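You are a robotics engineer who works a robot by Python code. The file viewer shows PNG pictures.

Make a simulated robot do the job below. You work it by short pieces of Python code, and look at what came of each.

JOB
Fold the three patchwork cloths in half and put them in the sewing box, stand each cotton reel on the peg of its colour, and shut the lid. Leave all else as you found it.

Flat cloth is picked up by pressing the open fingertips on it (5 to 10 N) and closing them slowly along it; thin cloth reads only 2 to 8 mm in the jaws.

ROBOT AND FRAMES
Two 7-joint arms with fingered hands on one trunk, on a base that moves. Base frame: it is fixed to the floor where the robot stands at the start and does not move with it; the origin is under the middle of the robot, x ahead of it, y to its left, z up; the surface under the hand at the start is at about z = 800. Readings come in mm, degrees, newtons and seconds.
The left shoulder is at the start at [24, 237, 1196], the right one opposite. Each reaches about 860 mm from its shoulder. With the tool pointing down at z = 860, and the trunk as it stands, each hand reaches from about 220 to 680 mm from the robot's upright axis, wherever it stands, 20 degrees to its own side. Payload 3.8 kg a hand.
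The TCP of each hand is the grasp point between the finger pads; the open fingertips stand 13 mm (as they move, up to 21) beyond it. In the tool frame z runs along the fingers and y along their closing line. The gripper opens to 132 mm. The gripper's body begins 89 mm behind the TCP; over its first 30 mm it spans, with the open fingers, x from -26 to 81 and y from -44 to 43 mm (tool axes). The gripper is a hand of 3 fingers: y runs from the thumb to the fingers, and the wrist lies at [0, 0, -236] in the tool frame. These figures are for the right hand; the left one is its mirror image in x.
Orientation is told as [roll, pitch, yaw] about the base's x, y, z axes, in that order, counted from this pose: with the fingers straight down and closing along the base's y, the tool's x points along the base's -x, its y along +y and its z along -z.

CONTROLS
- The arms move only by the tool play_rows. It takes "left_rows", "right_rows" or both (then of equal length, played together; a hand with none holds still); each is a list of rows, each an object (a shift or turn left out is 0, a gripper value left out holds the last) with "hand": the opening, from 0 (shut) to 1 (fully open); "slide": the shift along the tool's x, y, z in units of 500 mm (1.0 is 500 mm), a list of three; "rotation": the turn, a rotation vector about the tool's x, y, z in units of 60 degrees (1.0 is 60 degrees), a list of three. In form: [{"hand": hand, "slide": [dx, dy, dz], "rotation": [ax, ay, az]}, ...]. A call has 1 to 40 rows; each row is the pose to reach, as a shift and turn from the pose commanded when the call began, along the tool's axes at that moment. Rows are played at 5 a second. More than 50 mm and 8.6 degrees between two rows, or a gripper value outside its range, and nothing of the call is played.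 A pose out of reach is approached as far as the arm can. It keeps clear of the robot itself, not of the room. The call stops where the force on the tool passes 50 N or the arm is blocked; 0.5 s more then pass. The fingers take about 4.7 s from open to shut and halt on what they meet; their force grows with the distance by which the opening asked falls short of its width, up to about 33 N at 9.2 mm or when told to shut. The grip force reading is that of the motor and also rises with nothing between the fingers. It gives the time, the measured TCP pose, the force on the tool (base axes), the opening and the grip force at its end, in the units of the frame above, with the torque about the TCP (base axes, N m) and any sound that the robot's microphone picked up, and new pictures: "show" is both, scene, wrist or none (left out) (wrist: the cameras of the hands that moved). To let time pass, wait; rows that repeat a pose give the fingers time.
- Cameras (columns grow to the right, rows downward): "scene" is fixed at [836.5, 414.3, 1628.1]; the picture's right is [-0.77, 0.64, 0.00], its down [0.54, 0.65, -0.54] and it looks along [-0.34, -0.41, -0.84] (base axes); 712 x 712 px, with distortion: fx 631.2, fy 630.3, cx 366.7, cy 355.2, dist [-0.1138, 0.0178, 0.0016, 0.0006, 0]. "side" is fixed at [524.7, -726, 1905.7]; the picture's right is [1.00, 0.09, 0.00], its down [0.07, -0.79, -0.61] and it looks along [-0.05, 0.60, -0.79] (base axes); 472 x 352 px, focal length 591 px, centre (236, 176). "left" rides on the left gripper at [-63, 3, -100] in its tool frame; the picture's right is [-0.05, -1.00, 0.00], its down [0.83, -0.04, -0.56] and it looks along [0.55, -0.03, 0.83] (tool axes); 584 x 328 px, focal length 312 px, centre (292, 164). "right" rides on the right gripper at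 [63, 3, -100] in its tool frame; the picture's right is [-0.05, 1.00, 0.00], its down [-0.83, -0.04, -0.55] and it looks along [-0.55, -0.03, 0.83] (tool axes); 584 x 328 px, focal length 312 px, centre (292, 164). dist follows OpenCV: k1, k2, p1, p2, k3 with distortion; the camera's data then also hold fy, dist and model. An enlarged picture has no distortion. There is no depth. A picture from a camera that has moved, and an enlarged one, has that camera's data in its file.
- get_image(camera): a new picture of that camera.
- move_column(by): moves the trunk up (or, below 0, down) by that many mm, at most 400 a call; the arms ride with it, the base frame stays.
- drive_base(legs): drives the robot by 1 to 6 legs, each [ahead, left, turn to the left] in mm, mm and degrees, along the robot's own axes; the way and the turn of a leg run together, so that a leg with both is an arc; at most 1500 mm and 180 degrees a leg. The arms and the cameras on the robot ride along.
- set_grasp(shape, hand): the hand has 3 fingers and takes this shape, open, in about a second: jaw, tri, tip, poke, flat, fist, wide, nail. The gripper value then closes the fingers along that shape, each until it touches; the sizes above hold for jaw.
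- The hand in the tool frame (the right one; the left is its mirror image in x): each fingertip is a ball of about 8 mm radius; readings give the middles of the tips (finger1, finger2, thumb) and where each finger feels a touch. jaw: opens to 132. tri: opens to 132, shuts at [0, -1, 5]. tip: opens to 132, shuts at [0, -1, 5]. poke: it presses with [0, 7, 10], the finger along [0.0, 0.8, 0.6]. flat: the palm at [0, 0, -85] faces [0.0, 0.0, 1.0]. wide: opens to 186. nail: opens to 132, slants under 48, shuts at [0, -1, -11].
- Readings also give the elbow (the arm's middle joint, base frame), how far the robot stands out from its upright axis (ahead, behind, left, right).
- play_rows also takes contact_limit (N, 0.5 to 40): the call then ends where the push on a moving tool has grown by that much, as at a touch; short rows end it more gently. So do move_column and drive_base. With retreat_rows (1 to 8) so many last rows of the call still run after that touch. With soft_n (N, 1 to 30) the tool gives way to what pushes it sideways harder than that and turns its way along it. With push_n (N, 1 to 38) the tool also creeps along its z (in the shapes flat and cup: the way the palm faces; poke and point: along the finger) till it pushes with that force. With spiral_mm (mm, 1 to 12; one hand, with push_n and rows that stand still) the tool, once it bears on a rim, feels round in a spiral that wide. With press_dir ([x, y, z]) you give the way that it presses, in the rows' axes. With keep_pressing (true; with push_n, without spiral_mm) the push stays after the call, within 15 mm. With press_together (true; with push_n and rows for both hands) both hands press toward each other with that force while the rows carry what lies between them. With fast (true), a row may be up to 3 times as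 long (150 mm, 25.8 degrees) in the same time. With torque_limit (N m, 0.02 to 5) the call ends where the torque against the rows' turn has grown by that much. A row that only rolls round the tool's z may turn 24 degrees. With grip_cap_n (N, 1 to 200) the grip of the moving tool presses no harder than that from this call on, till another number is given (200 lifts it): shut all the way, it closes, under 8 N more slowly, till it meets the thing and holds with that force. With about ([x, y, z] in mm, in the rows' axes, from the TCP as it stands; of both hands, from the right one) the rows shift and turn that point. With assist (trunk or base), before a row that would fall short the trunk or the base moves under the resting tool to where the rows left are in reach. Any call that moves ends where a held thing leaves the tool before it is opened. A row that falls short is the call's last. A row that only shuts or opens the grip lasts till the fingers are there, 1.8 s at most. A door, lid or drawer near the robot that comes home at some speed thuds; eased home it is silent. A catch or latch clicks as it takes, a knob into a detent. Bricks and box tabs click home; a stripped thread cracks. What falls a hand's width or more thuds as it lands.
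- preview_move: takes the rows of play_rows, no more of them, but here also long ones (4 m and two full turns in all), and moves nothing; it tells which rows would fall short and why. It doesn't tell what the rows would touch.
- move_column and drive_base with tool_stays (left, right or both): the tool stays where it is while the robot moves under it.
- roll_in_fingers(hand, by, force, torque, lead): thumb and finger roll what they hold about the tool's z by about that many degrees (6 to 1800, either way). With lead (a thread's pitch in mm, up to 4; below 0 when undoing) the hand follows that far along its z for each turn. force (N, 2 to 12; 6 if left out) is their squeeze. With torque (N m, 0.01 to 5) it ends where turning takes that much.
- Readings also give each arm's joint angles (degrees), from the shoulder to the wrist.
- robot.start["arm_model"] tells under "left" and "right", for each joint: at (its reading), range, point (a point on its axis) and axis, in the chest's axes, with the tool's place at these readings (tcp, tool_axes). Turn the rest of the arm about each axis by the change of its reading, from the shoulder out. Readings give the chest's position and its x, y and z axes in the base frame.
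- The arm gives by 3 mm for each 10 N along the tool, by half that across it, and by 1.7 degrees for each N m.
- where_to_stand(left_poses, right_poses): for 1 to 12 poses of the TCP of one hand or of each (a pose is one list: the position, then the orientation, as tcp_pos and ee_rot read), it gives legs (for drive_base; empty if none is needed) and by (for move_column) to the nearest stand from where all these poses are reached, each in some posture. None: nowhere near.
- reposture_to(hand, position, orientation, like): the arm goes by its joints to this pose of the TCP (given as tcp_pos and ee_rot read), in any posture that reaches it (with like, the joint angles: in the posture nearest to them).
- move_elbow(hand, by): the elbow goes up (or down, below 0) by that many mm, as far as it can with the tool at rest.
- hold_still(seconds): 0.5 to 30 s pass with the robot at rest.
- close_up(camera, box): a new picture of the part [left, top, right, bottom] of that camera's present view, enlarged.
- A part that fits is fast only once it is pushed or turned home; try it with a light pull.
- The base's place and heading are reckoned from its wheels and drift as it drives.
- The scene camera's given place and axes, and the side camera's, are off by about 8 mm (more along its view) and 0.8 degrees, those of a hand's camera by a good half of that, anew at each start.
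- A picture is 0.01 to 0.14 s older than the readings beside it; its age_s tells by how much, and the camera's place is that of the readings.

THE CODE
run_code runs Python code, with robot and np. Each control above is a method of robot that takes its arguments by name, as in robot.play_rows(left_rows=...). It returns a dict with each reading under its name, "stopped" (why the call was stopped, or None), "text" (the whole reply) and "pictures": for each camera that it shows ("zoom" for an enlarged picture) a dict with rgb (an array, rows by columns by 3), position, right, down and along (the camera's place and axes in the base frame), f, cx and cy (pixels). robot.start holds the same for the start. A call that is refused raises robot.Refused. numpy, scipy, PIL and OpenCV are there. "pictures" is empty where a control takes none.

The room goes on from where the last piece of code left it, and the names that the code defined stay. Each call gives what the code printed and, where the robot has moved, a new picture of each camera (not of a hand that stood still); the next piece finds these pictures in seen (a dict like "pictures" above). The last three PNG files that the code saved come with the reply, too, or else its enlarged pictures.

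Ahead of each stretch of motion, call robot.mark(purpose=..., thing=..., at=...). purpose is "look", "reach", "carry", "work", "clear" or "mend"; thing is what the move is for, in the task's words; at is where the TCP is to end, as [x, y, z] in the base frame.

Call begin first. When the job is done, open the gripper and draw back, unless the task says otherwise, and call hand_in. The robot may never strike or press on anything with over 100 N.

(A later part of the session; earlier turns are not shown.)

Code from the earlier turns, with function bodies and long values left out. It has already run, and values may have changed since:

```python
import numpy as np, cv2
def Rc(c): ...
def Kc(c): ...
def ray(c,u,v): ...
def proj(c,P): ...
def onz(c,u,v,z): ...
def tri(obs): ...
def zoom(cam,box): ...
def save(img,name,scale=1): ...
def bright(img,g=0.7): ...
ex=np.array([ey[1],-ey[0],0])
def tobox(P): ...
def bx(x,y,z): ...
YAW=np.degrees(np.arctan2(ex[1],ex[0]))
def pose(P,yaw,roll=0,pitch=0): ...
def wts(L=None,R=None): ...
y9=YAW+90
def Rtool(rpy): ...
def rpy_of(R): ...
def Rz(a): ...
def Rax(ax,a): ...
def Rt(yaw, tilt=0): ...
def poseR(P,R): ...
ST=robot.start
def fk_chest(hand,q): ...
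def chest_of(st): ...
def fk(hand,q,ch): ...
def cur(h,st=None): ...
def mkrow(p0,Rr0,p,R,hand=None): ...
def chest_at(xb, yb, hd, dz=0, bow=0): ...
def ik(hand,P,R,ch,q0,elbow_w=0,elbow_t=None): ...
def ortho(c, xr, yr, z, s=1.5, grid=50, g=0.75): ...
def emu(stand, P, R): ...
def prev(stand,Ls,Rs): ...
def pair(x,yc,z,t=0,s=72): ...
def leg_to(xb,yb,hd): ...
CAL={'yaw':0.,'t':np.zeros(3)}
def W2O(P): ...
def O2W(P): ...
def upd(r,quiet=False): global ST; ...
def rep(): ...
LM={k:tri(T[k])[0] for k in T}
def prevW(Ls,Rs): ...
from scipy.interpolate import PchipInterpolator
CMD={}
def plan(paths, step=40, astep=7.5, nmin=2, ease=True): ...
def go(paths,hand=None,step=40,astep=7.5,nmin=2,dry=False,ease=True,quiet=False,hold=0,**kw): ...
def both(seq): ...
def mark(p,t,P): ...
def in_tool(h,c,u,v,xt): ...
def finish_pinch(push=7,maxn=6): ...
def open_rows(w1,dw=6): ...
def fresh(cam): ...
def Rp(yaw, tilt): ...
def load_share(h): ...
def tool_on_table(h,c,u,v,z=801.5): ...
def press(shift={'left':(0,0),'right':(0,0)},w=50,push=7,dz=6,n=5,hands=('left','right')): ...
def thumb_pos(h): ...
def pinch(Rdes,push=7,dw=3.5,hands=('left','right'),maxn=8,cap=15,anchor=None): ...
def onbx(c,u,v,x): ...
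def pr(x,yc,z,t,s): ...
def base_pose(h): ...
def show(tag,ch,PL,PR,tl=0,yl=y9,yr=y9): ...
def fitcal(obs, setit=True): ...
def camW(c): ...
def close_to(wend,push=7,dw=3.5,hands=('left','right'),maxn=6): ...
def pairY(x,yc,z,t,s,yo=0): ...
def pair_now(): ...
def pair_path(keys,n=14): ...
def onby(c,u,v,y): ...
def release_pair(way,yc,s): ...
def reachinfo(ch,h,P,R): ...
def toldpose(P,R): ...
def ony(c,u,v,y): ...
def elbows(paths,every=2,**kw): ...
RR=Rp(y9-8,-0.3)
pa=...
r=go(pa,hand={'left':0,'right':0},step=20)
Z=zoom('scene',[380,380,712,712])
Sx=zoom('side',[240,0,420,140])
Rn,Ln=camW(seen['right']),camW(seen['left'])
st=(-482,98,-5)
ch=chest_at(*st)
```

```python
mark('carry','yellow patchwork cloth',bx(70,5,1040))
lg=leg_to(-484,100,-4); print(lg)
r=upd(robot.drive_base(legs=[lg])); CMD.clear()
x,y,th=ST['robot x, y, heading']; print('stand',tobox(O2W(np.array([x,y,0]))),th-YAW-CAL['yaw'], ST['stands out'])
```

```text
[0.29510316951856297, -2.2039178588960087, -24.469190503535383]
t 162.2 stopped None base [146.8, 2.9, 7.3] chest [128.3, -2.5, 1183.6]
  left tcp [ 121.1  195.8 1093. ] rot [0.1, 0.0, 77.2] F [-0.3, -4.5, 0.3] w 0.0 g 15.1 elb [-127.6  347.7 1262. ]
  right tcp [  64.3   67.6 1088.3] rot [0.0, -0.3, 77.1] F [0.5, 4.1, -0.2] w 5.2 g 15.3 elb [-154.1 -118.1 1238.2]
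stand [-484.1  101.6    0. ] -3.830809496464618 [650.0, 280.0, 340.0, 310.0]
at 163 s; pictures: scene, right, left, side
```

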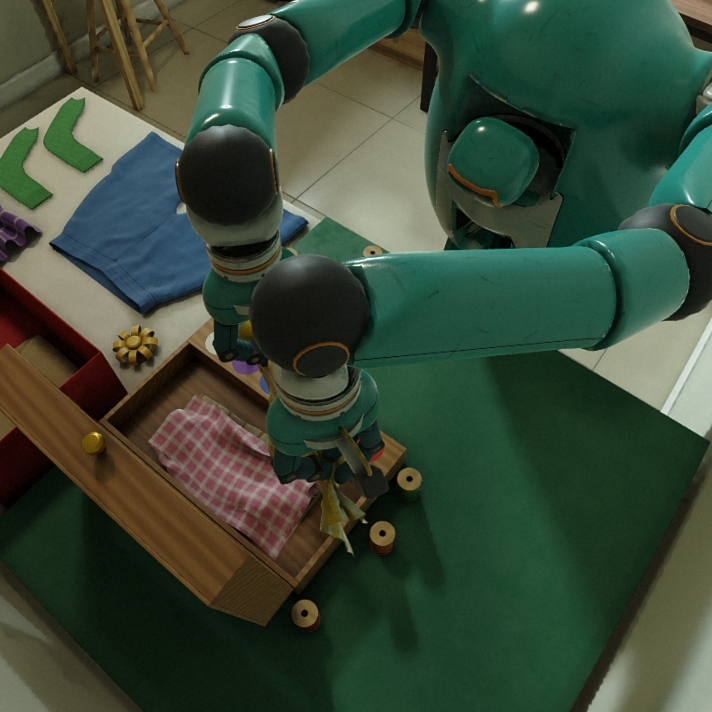

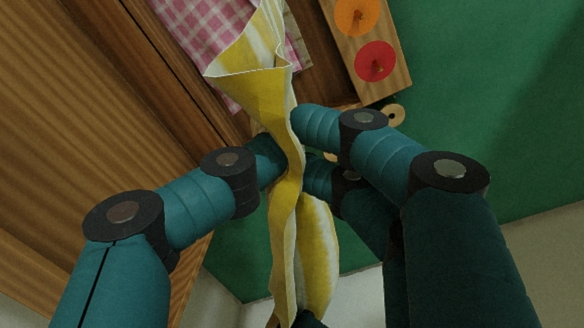

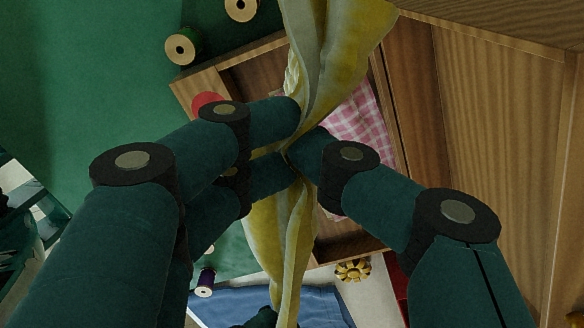

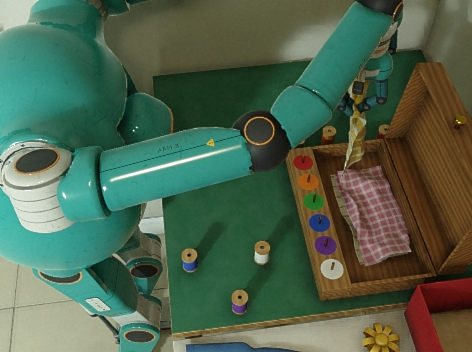

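```python
Rn,Ln=seen['right'],seen['left']
fitcal([(LM['pegR']-2*ex,Rn,375,61),(LM['pegO']-2*ex,Rn,356,15),(LM['green'],Rn,394,116),(LM['green'],Ln,180,49),(LM['orange'],Ln,241,6),(LM['purple'],Ln,204,291)])
print(np.array(pair_now()))
mark('carry','yellow patchwork cloth',bx(58,5,1035))
pa=pair_path([[72,60,1085,2,68,-10],[60,14,1062,3,68,-1],[58,5,1036,3,68,0]])
for h,dz in (('left',4),('right',-4)):
    pa[h]=[(P+np.array([0,0,dz]),R) for P,R in pa[h]]
r=go(pa,hand={'left':0,'right':0},step=14,astep=3.5)
Z=zoom('scene',[100,280,420,600]); save(bright(Z['rgb']),'a.png'); Sx=zoom('side',[290,100,460,290]); save(bright(Sx['rgb']),'b.png',2)
```

```text
cal [-1.19, 1.44, 8.68] res [[-1.6, 2.9], [-2.9, -0.1], [0.9, -0.1], [1.4, -3.3], [0.2, -1.6], [2.0, 2.3]]
[  94.   128.9 1090.7   -0.1   70.1  -24.2]
14 rows
t 167.4 stopped None base [146.8, 2.8, 7.3] chest [128.1, -1.8, 1183.5]
  left tcp [  58.4   73.4 1041.2] rot [-3.0, 0.0, 101.2] F [0.5, -1.1, -0.1] w 0.0 g 14.7 elb [-121.8  317.6 1235. ]
  right tcp [  58.1  -62.4 1032.3] rot [-3.0, -0.1, 101.2] F [-0.6, 0.9, 0.1] w 5.1 g 14.6 elb [-174.1 -255.2 1208.2]
at 168 s; pictures: scene, right, left, side, a.png, b.png
```

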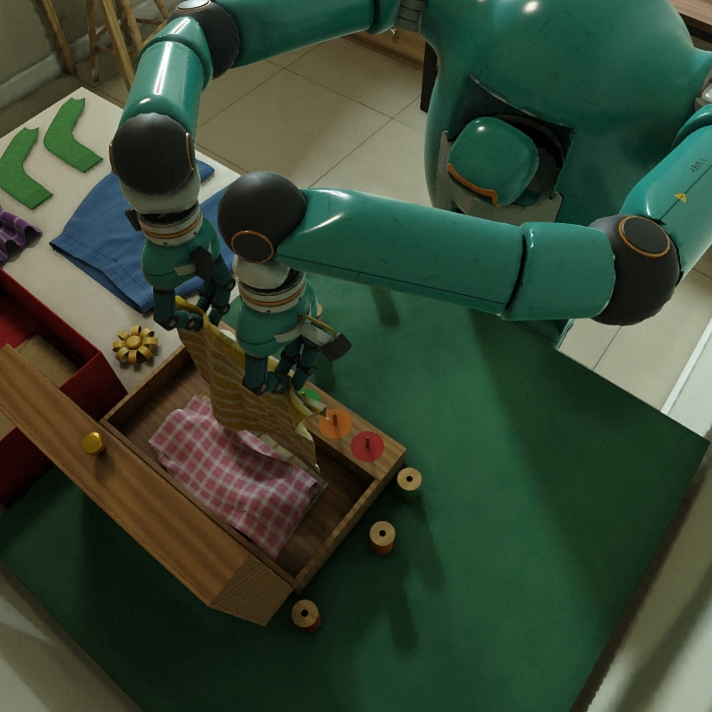

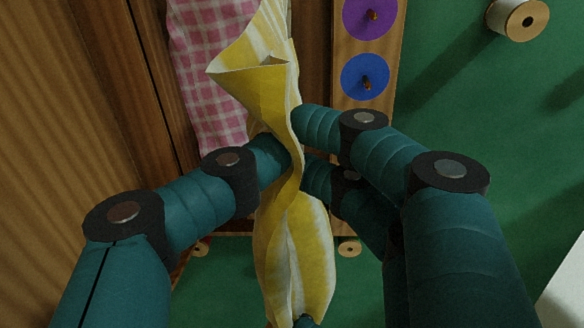

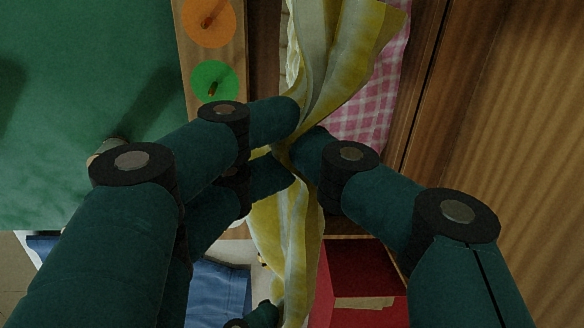

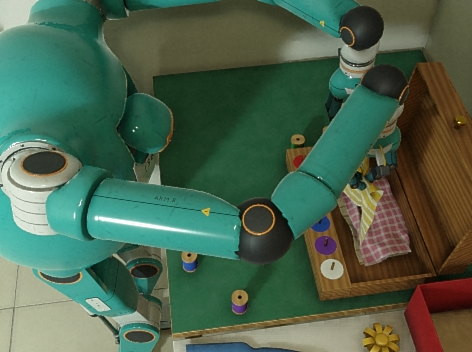

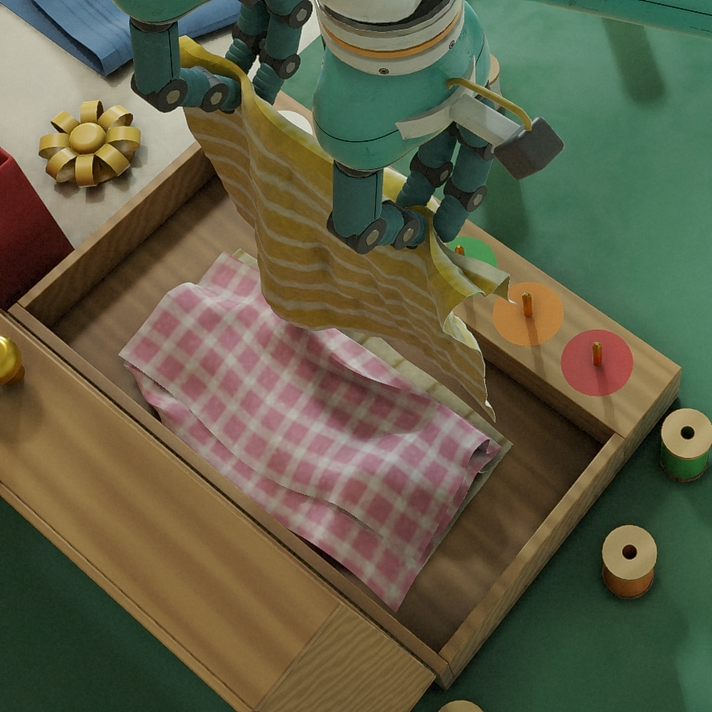

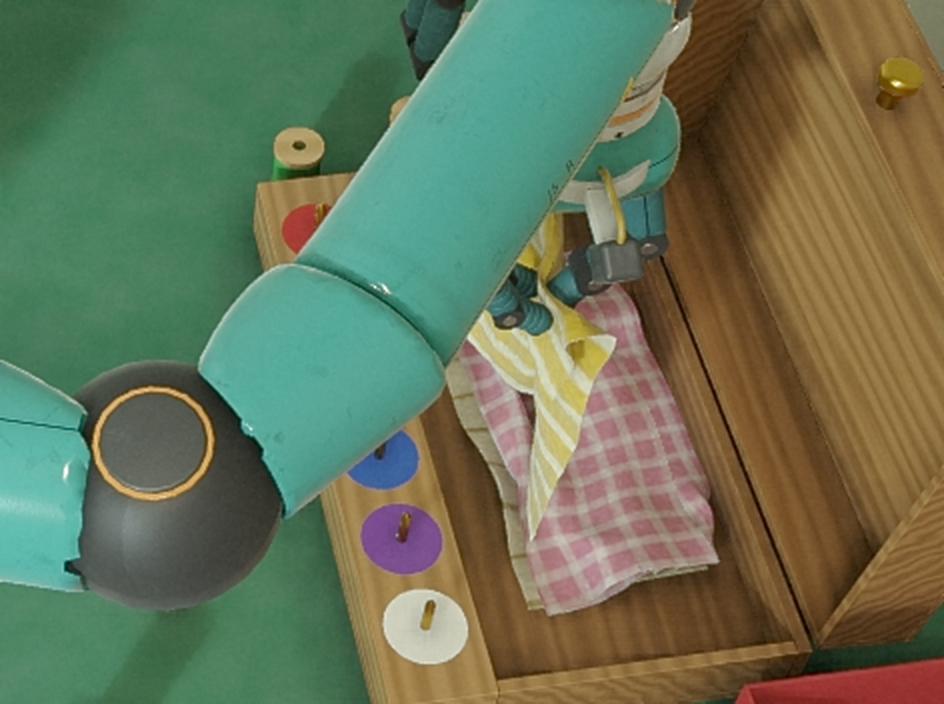

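```python
mark('work','yellow patchwork cloth',bx(166,5,908))
pa=pair_path([[58,5,1012,4,68,0],[80,5,982,8,68,0],[125,5,942,15,68,0],[166,5,908,21,68,0]],n=16)
for h,dz in (('left',3),('right',-3)):
    pa[h]=[(P+np.array([0,0,dz]),R) for P,R in pa[h]]
r=go(pa,hand={'left':0,'right':0},step=11,astep=3.5)
Z=zoom('scene',[100,300,420,620]); save(bright(Z['rgb']),'a.png'); Sx=zoom('side',[310,130,460,280]); save(bright(Sx['rgb']),'b.png',2)
```

```text
19 rows
t 171.9 stopped None base [146.8, 2.8, 7.3] chest [128.1, -1.8, 1183.5]
  left tcp [165.9  73.1 912.2] rot [-21.0, 0.1, 101.2] F [0.5, -1.0, -0.1] w 0.0 g 14.9 elb [-124.9  287.9 1166. ]
  right tcp [166.5 -62.3 905.7] rot [-21.0, 0.1, 101.6] F [-0.4, 1.2, 0.0] w 4.4 g 15.3 elb [-169.3 -224.7 1141.9]
at 172 s; pictures: scene, right, left, side, a.png, b.png
```

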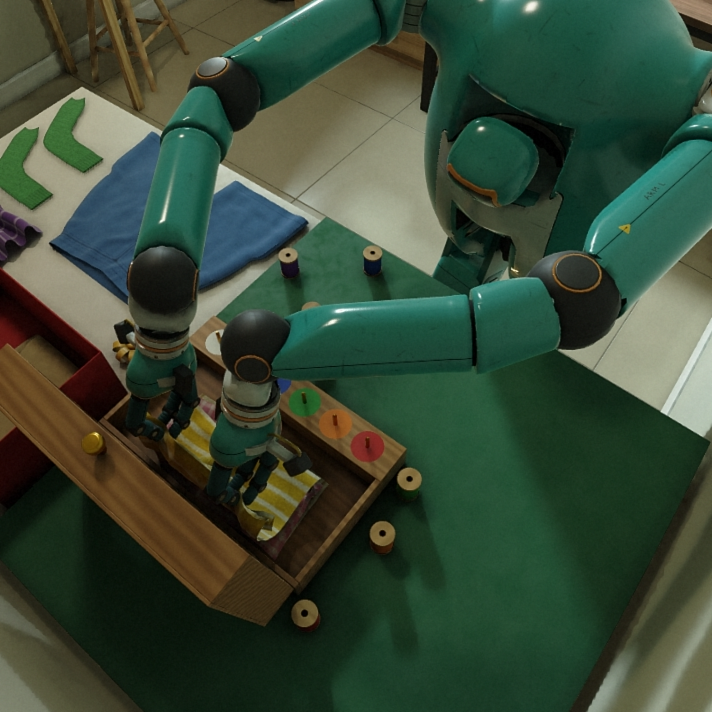

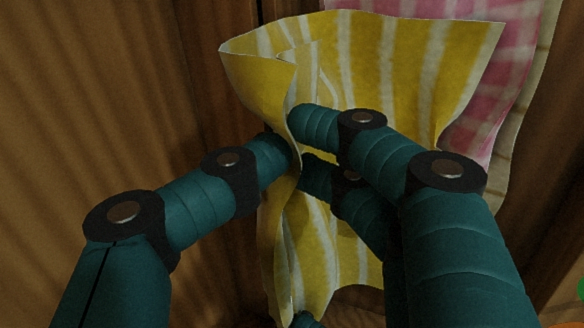

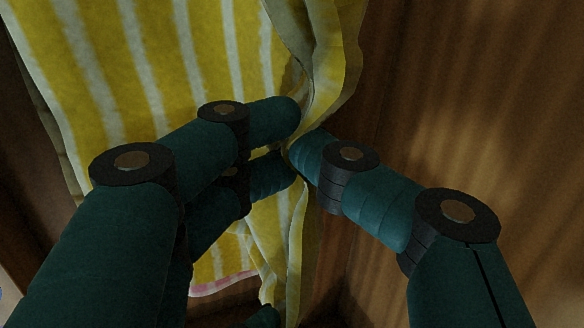

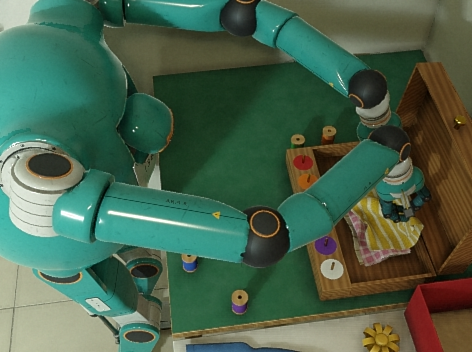

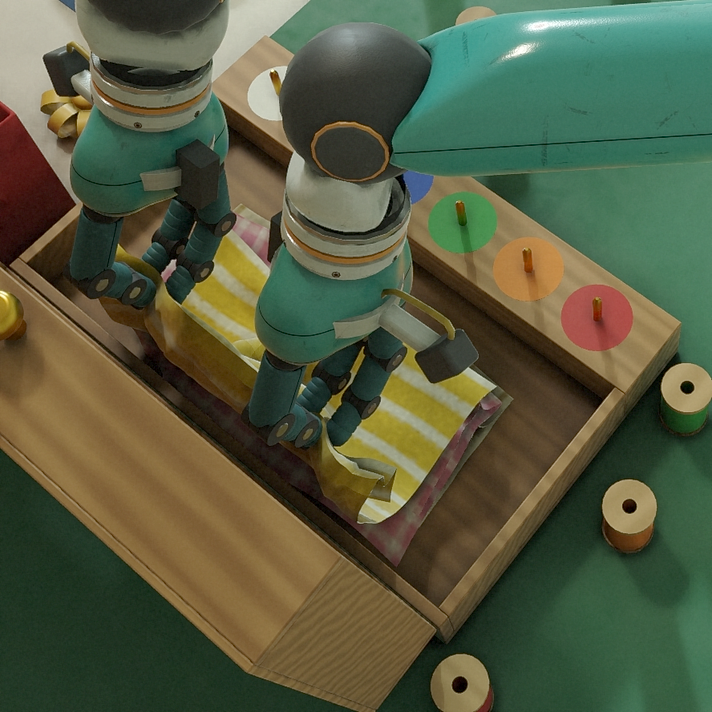

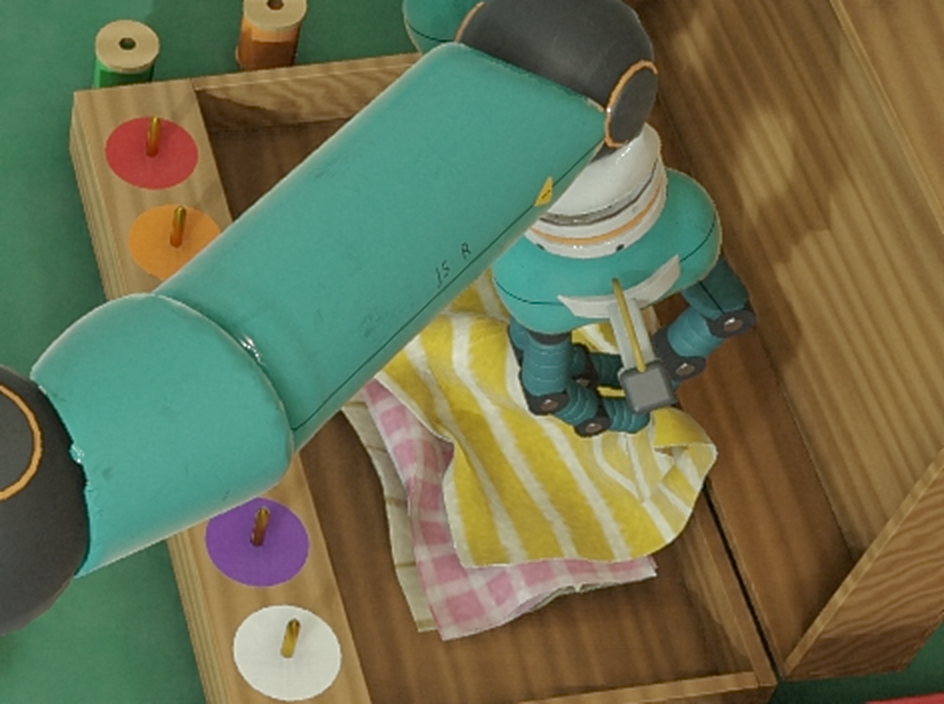

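```python
mark('work','yellow patchwork cloth',bx(104,5,896))
pa=pair_path([[140,5,906,14,68,0],[104,5,897,3,68,0]],n=8)
for h,dz in (('left',4),('right',-4)):
    pa[h]=[(P+np.array([0,0,dz]),R) for P,R in pa[h]]
r=go(pa,hand={'left':0,'right':0},step=9,astep=3.)
Z=zoom('scene',[130,320,380,570]); save(bright(Z['rgb']),'a.png'); Sx=zoom('side',[320,160,440,270]); save(bright(Sx['rgb']),'b.png',2)
```

```text
10 rows
t 174.6 stopped None base [146.8, 2.8, 7.3] chest [128.1, -1.9, 1183.5]
  left tcp [104.   73.2 903. ] rot [-3.2, 0.0, 101.2] F [0.7, -1.1, -0.2] w 0.0 g 14.9 elb [-127.1  276.8 1163. ]
  right tcp [104.2 -62.1 893.9] rot [-3.0, 0.2, 101.3] F [-0.4, 0.9, 0.2] w 3.2 g 14.8 elb [-165.4 -212.3 1142.1]
at 175 s; pictures: scene, right, left, side, a.png, b.png
```

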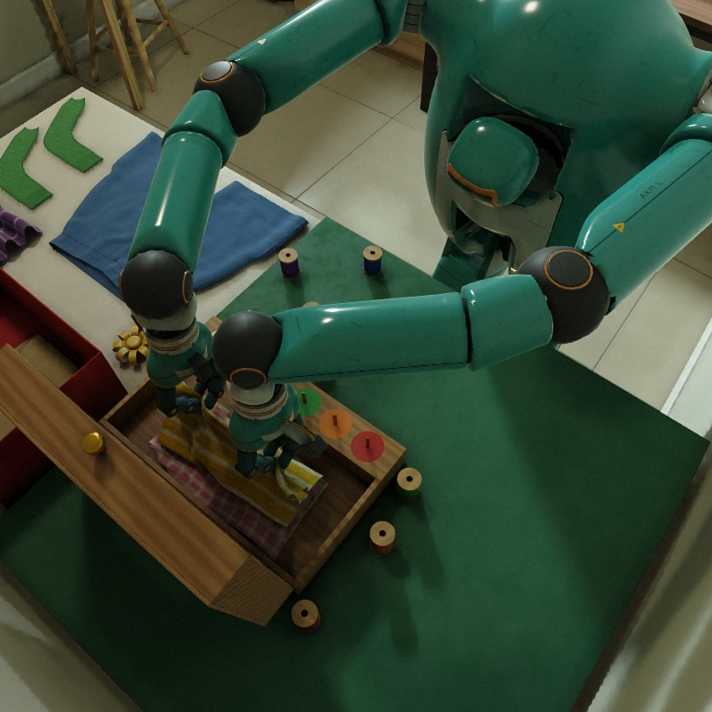

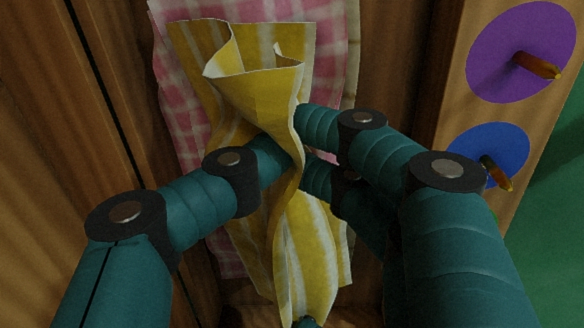

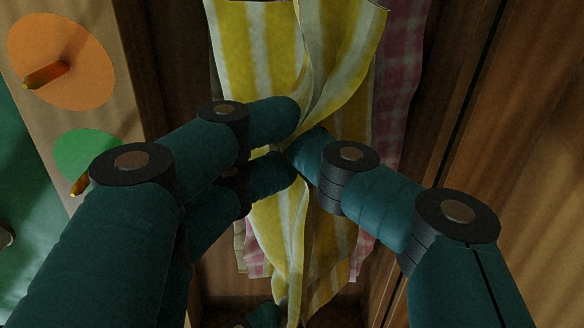

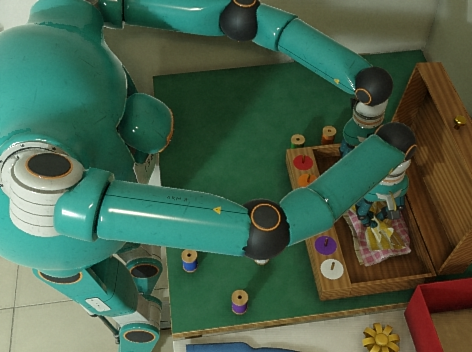

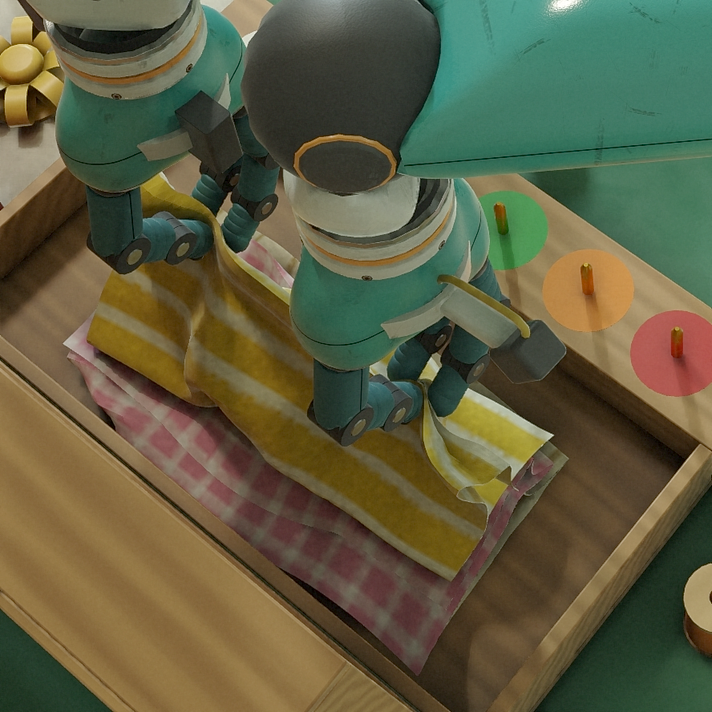

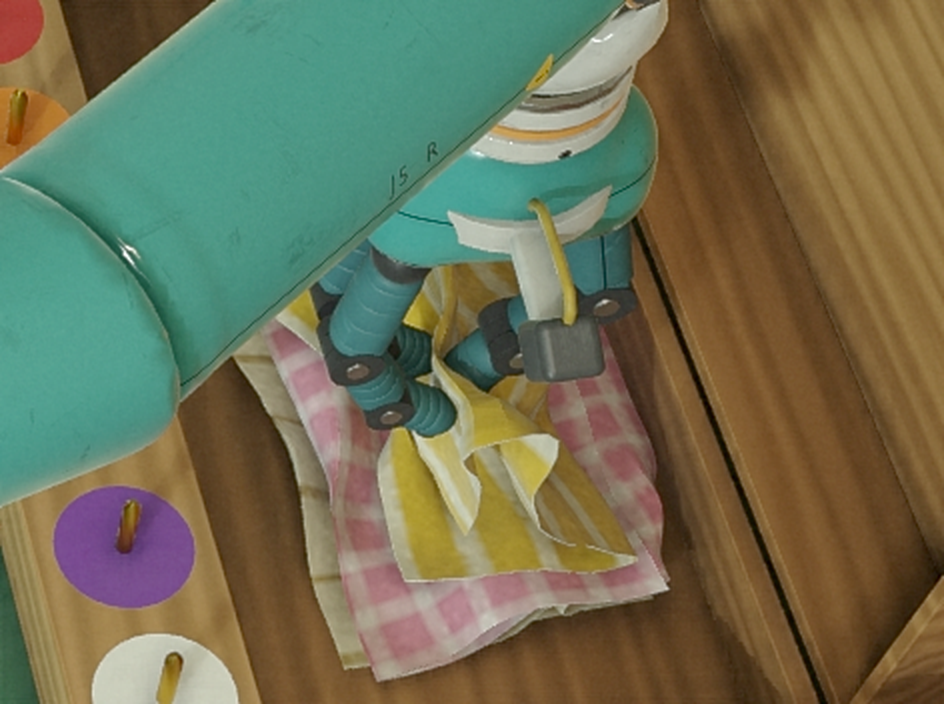

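```python
Rn,Ln=camW(seen['right']),camW(seen['left'])
for nm,o in [('crease R',[(Z,87,340),(Sx,637/2,562/2),(Rn,167,24)]),('lower corner R',[(Sx,403/2,580/2),(Rn,316,23)]),('hem corner R',[(Sx,470/2,532/2),(Rn,277,43)]),('apexR far',[(Sx,558/2,440/2),(Rn,203,74)]),('apexR near',[(Sx,465/2,460/2),(Rn,304,63)]),('pink corner',[(Sx,668/2,590/2),(Z,64,343)])]:
    P,e=tri(o); print(nm,tobox(P),e)
for z in (820,830,840): print(z,'lower corner L',tobox(onz(Z,555,435,z)),'crease L',tobox(onz(Z,452,578,z)),'crease mid',tobox(onz(Z,260,450,z)))
zl=zoom('left',[160,0,440,200]); save(bright(zl['rgb'],0.55),'a.png',1.5)
Z2_=zoom('scene',[250,440,340,530]); save(bright(Z2_['rgb'],0.6),'b.png')
```

```text
crease R [ 169.5 -102.2  823.1] [0.9, 2.0, 2.3]
lower corner R [ 93.5 -96.1 815. ] [0.4, 0.4]
hem corner R [113.5 -91.2 833.6] [1.0, 1.0]
apexR far [132.4 -93.2 888.6] [0.7, 0.7]
apexR near [ 98.7 -97.3 891.4] [1.0, 1.0]
pink corner [ 177.1 -113.5  819. ] [0.9, 0.9]
820 lower corner L [ 63.2 115.  820. ] crease L [146.9 122.  820. ] crease mid [156.7   6.2 820. ]
830 lower corner L [ 65.9 118.  830. ] crease L [148.6 124.9 830. ] crease mid [158.3  10.5 830. ]
840 lower corner L [ 68.6 121.  840. ] crease L [150.3 127.9 840. ] crease mid [159.8  14.9 840. ]
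at 175 s; pictures: a.png, b.png
```

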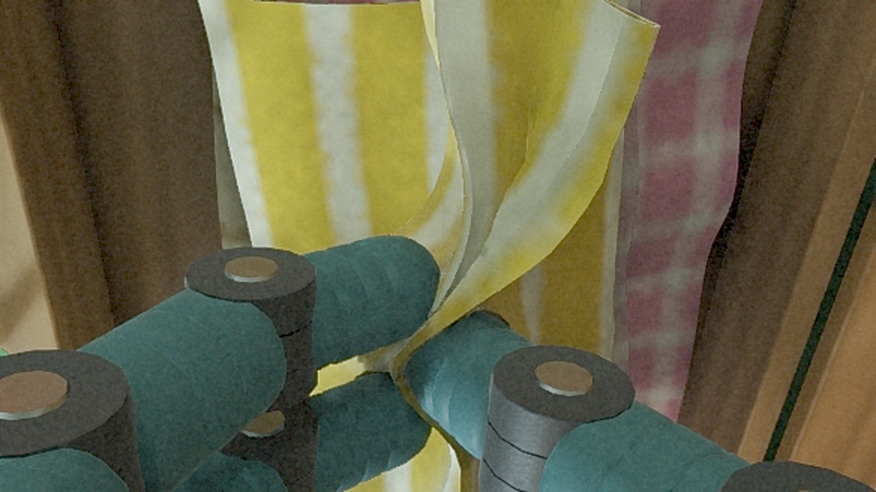

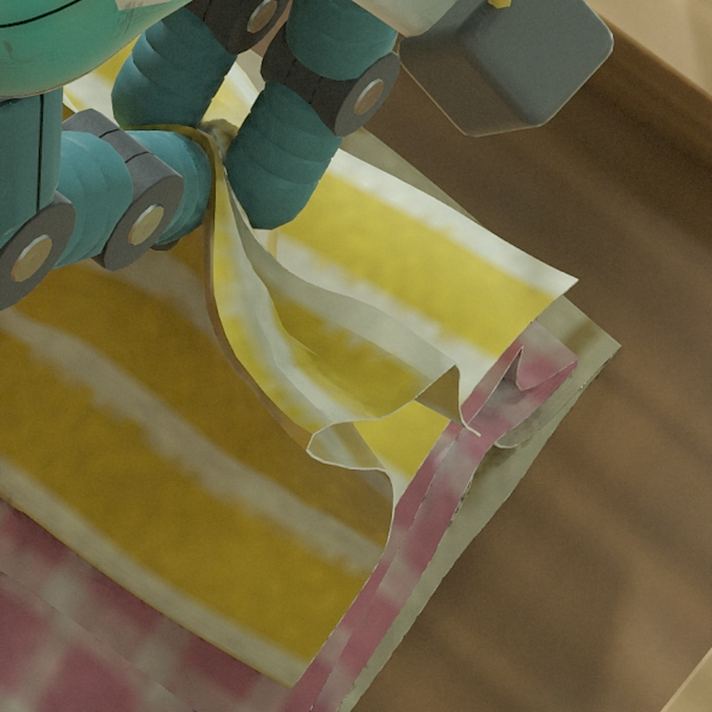

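```python
mark('mend','yellow patchwork cloth',bx(48,5,1020))
def pairZ(keys,n):
    # keys: x,yc,z,tilt,s,dz(left minus right),dx(left minus right)
    pl,pr_=tobox(O2W(cur('left')[0])),tobox(O2W(cur('right')[0])); pn=pair_now()
    K=np.array([[pn[0],pn[1],pn[2],pn[3],np.linalg.norm(pl-pr_)/2,pl[2]-pr_[2],pl[0]-pr_[0]]]+keys,float)
    d=np.linalg.norm(np.diff(K[:,:3],axis=0),axis=1)+1e-3; tk=np.concatenate([[0],np.cumsum(d)]); f=PchipInterpolator(tk,K)
    out={'left':[],'right':[]}
    for t in np.linspace(0,tk[-1],n+1)[1:]:
        x,yc,z,tl,s,dz,dx=f(t); sy=np.sqrt(s*s-dz*dz/4-dx*dx/4); R=Rp(y9,tl)
        out['left'].append((bx(x+dx/2,yc+sy,z+dz/2),R)); out['right'].append((bx(x-dx/2,yc-sy,z-dz/2),R))
    return out
r=go(pairZ([[100,5,950,3,68,10,0],[75,5,1000,3,68,12,2],[48,5,1022,3,68,14,6]],12),hand={'left':0,'right':0},step=16)
Z=zoom('scene',[150,300,400,550]); save(bright(Z['rgb']),'a.png'); Sx=zoom('side',[310,150,430,260]); save(bright(Sx['rgb']),'b.png',2)
```

```text
12 rows
t 177.5 stopped None base [146.8, 2.8, 7.3] chest [128.0, -1.9, 1183.5]
  left tcp [  51.8   72.9 1028.8] rot [-2.8, 0.2, 101.6] F [0.5, -0.9, -0.2] w 0.0 g 15.6 elb [-120.7  322.3 1227.1]
  right tcp [  45.7  -62.1 1016. ] rot [-3.1, 0.3, 101.2] F [-0.3, 0.6, -0.1] w 3.2 g 14.8 elb [-178.1 -265.7 1197. ]
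at 178 s; pictures: scene, right, left, side, a.png, b.png
```

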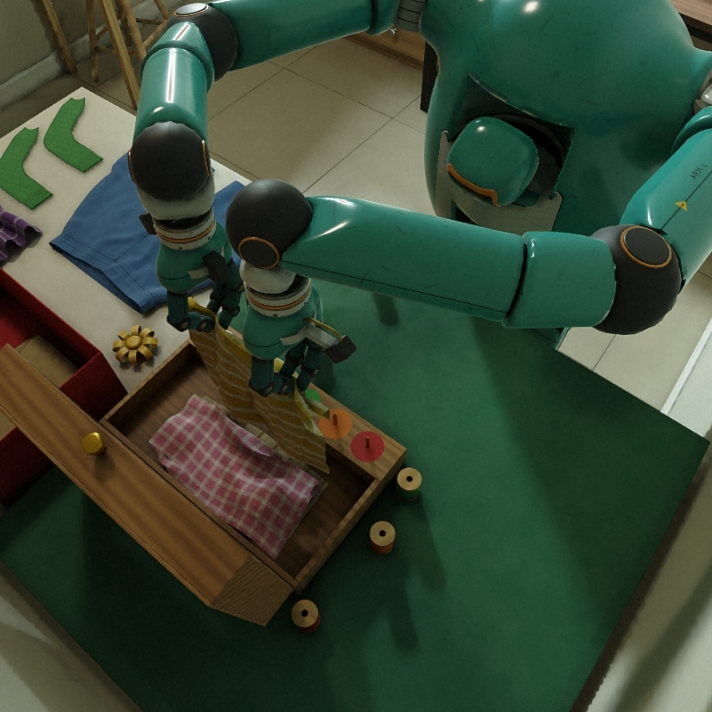

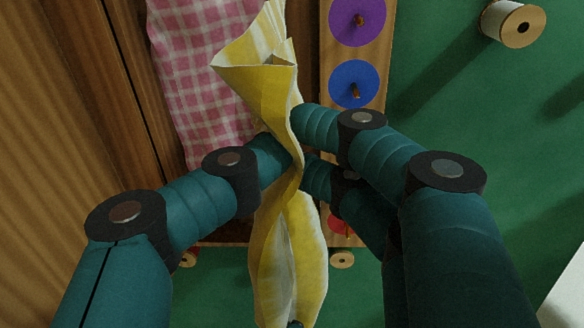

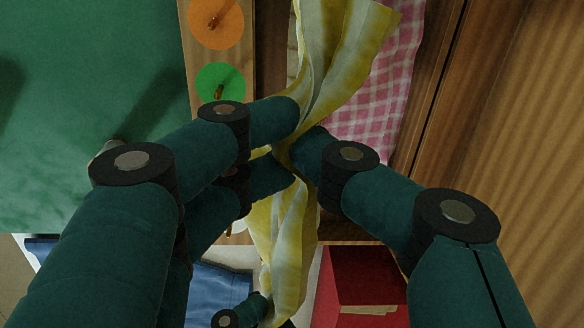

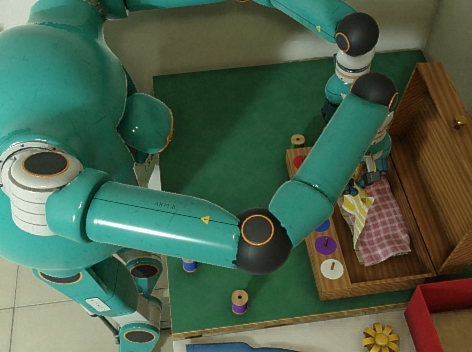

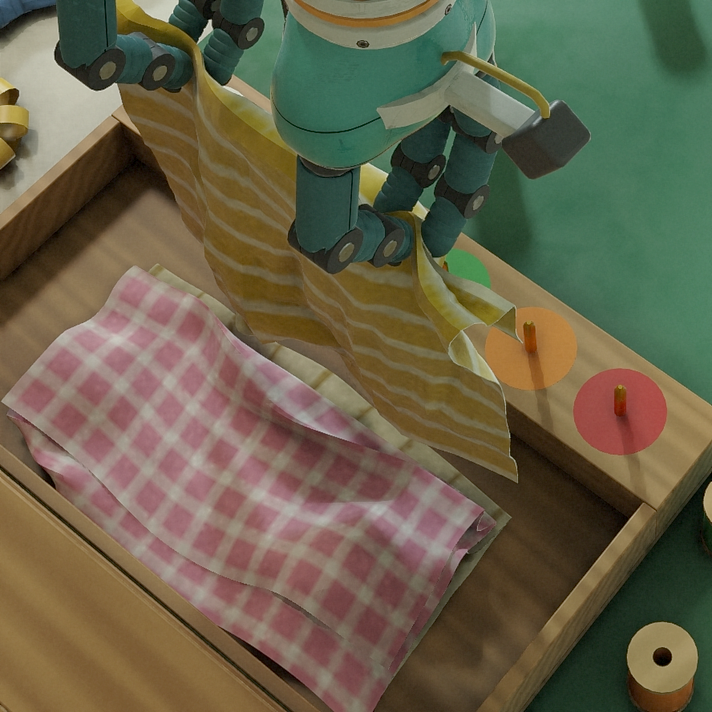

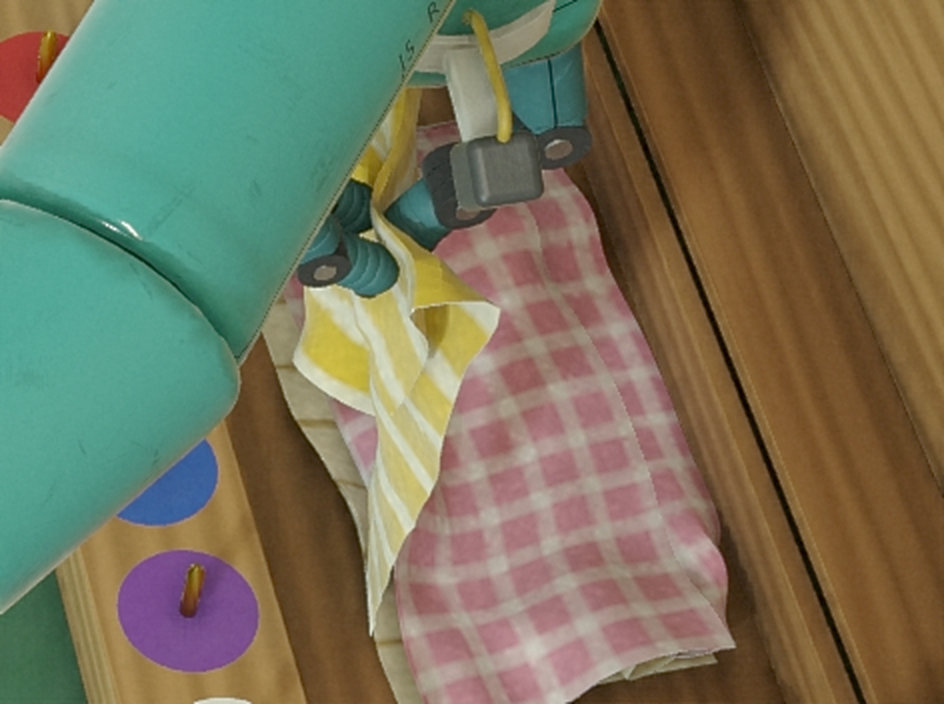

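```python
mark('work','yellow patchwork cloth',bx(168,5,890))
r=go(pairZ([[48,5,1000,3,68,14,5],[58,5,982,5,68,13,4],[108,5,938,13,68,9,2],[152,5,903,20,68,5,0],[168,5,890,22,68,3,0]],18),hand={'left':0,'right':0},step=11,astep=3.5)
Z=zoom('scene',[130,320,380,570]); save(bright(Z['rgb']),'a.png'); Sx=zoom('side',[320,160,440,270]); save(bright(Sx['rgb']),'b.png',2)
```

```text
20 rows
t 182.7 stopped None base [146.8, 2.8, 7.3] chest [128.0, -1.9, 1183.6]
  left tcp [167.1  72.9 891.2] rot [-21.7, 0.1, 101.4] F [0.6, -1.5, 0.3] w 0.0 g 15.0 elb [-126.4  284.9 1153.9]
  right tcp [168.5 -62.4 889.6] rot [-21.7, 0.2, 101.5] F [-0.7, 1.6, 0.0] w 3.2 g 15.0 elb [-170.6 -222.3 1130. ]
at 183 s; pictures: scene, right, left, side, a.png, b.png
```

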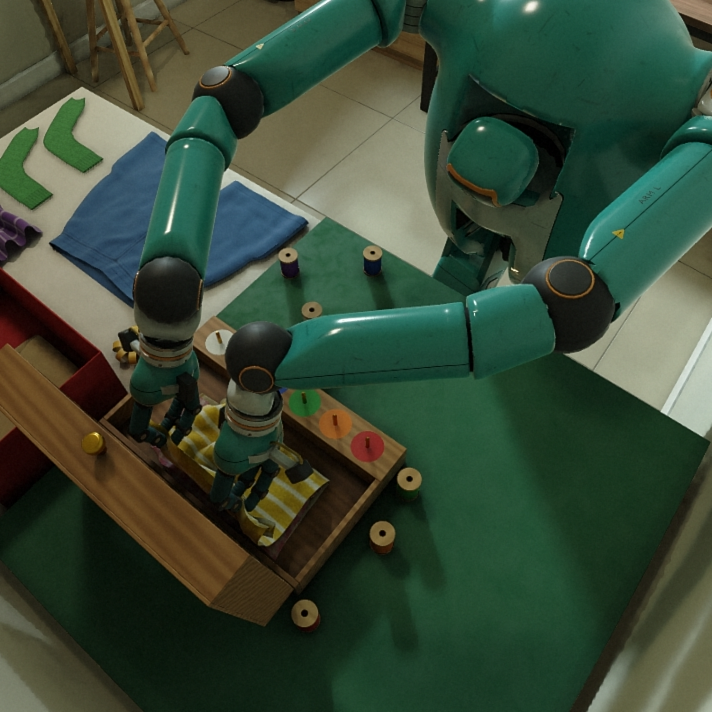

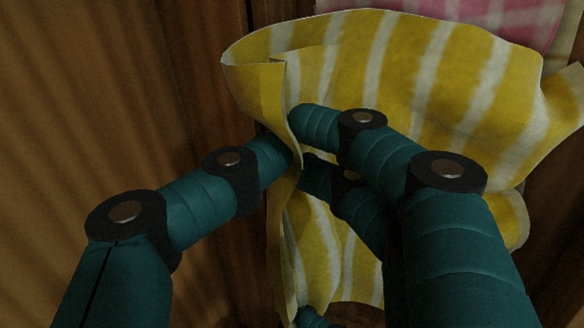

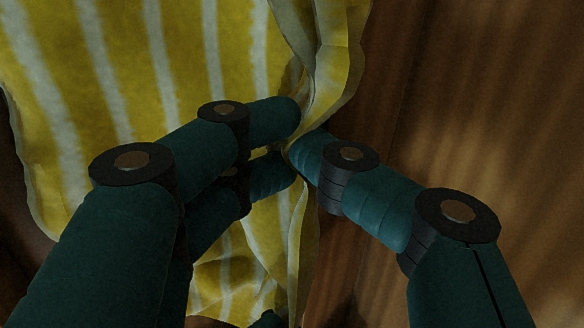

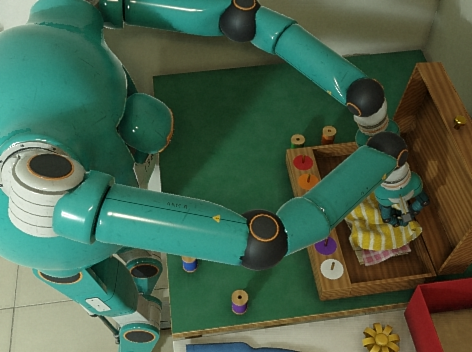

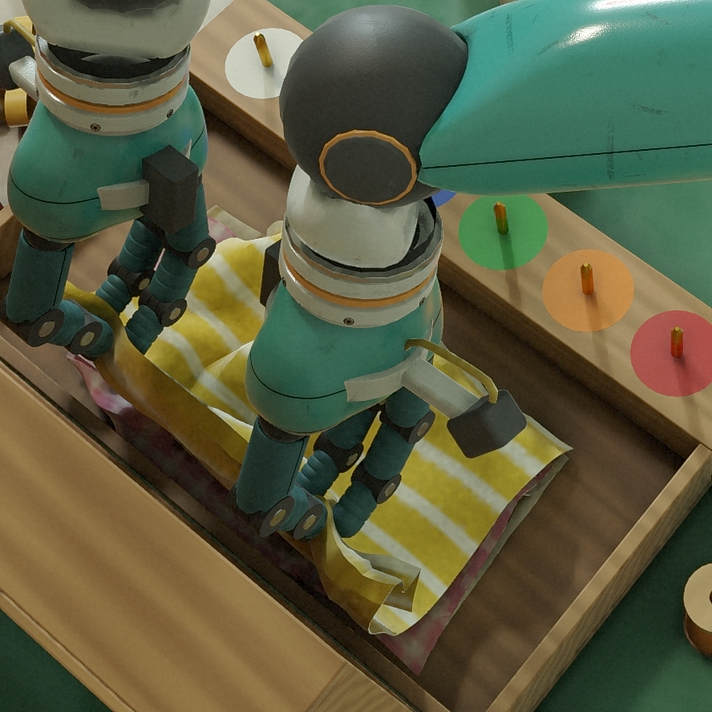

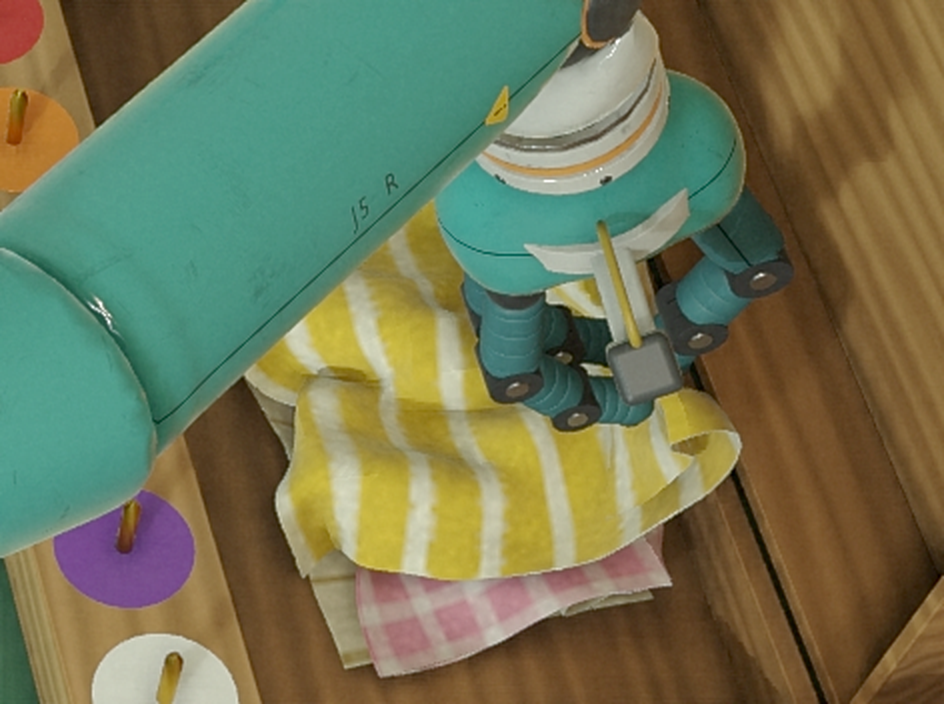

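```python
mark('work','yellow patchwork cloth',bx(114,5,890))
r=go(pairZ([[142,5,893,12,68,0,0],[114,5,890,1,68,-2,0]],8),hand={'left':0,'right':0},step=8,astep=3.)
Z=zoom('scene',[130,320,380,570]); save(bright(Z['rgb']),'a.png'); Sx=zoom('side',[320,160,440,270]); save(bright(Sx['rgb']),'b.png',2)
```

```text
10 rows
t 185.3 stopped None base [146.8, 2.8, 7.3] chest [128.0, -2.0, 1183.5]
  left tcp [113.4  73.  889.1] rot [-0.7, 0.2, 101.3] F [1.0, -1.9, 0.1] w 0.0 g 15.1 elb [-136.7  239.  1156.8]
  right tcp [114.6 -62.4 891.6] rot [-1.0, -0.2, 101.5] F [-0.5, 1.5, 0.1] w 3.2 g 15.0 elb [-161.  -188.6 1141.9]
at 186 s; pictures: scene, right, left, side, a.png, b.png
```

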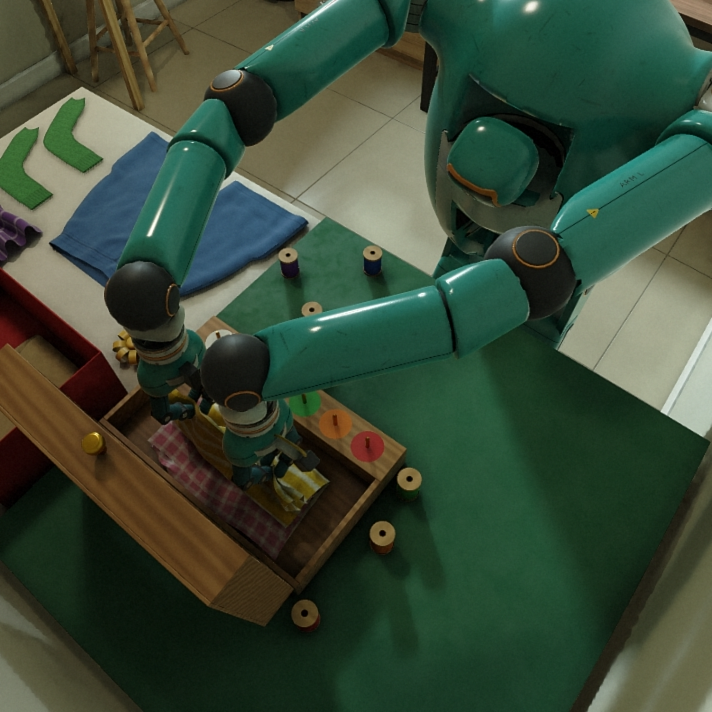

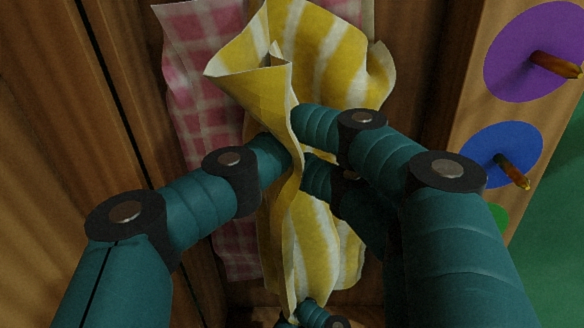

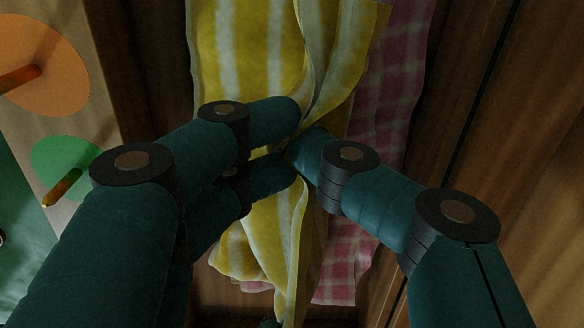

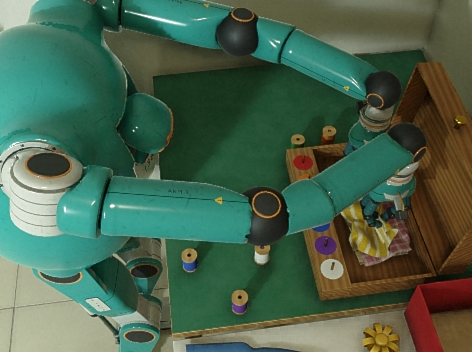

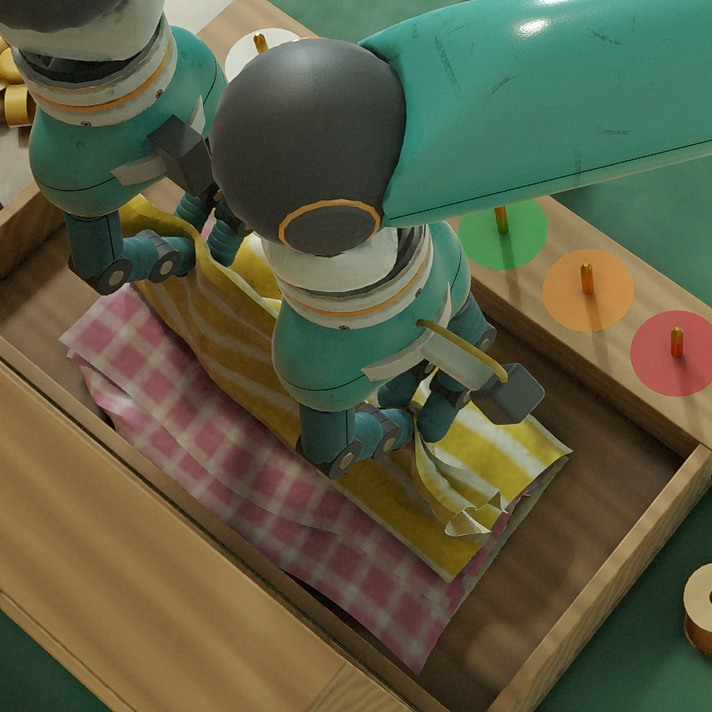

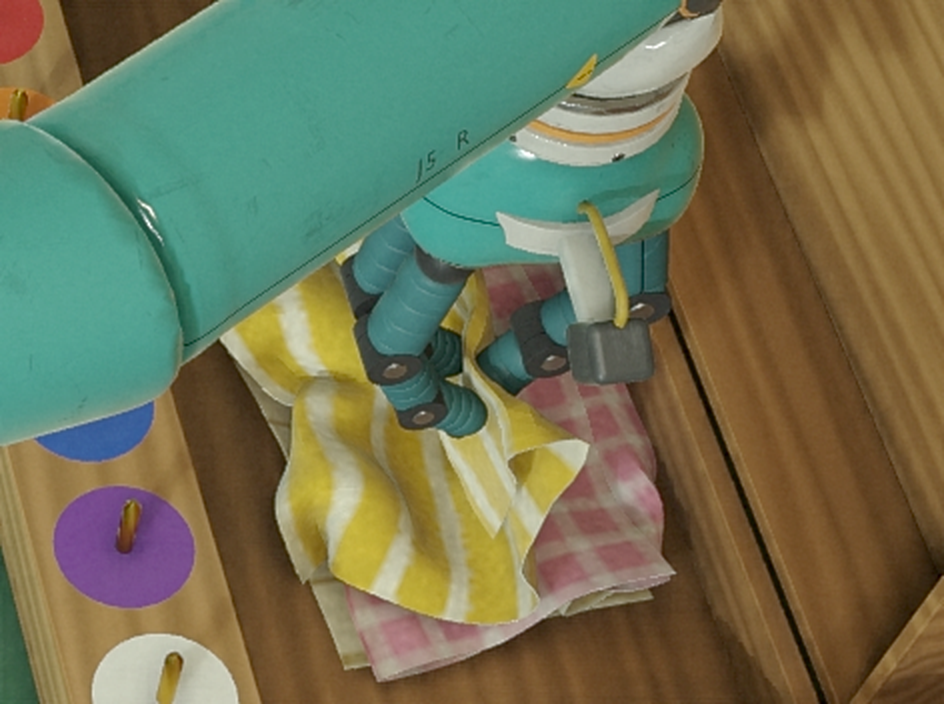

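```python
mark('work','yellow patchwork cloth',bx(180,5,872))
r=go(pairZ([[145,5,888,10,68,-2,0],[170,5,880,17,68,-2,0],[182,5,872,19,68,-2,0]],10),hand={'left':0,'right':0},step=8,astep=3.)
Z=zoom('scene',[130,320,380,570]); save(bright(Z['rgb']),'a.png'); Sx=zoom('side',[320,160,440,270]); save(bright(Sx['rgb']),'b.png',2)
```

```text
12 rows
t 188.6 stopped None base [146.8, 2.8, 7.3] chest [128.0, -1.8, 1183.6]
  left tcp [181.5  73.1 870.3] rot [-18.7, 0.3, 101.6] F [0.8, -2.0, 0.2] w 0.0 g 14.9 elb [-138.8  238.6 1144. ]
  right tcp [182.4 -62.1 873.3] rot [-18.9, 0.2, 101.2] F [-0.7, 1.8, -0.3] w 3.2 g 14.9 elb [-163.6 -187.1 1129.9]
at 189 s; pictures: scene, right, left, side, a.png, b.png
```

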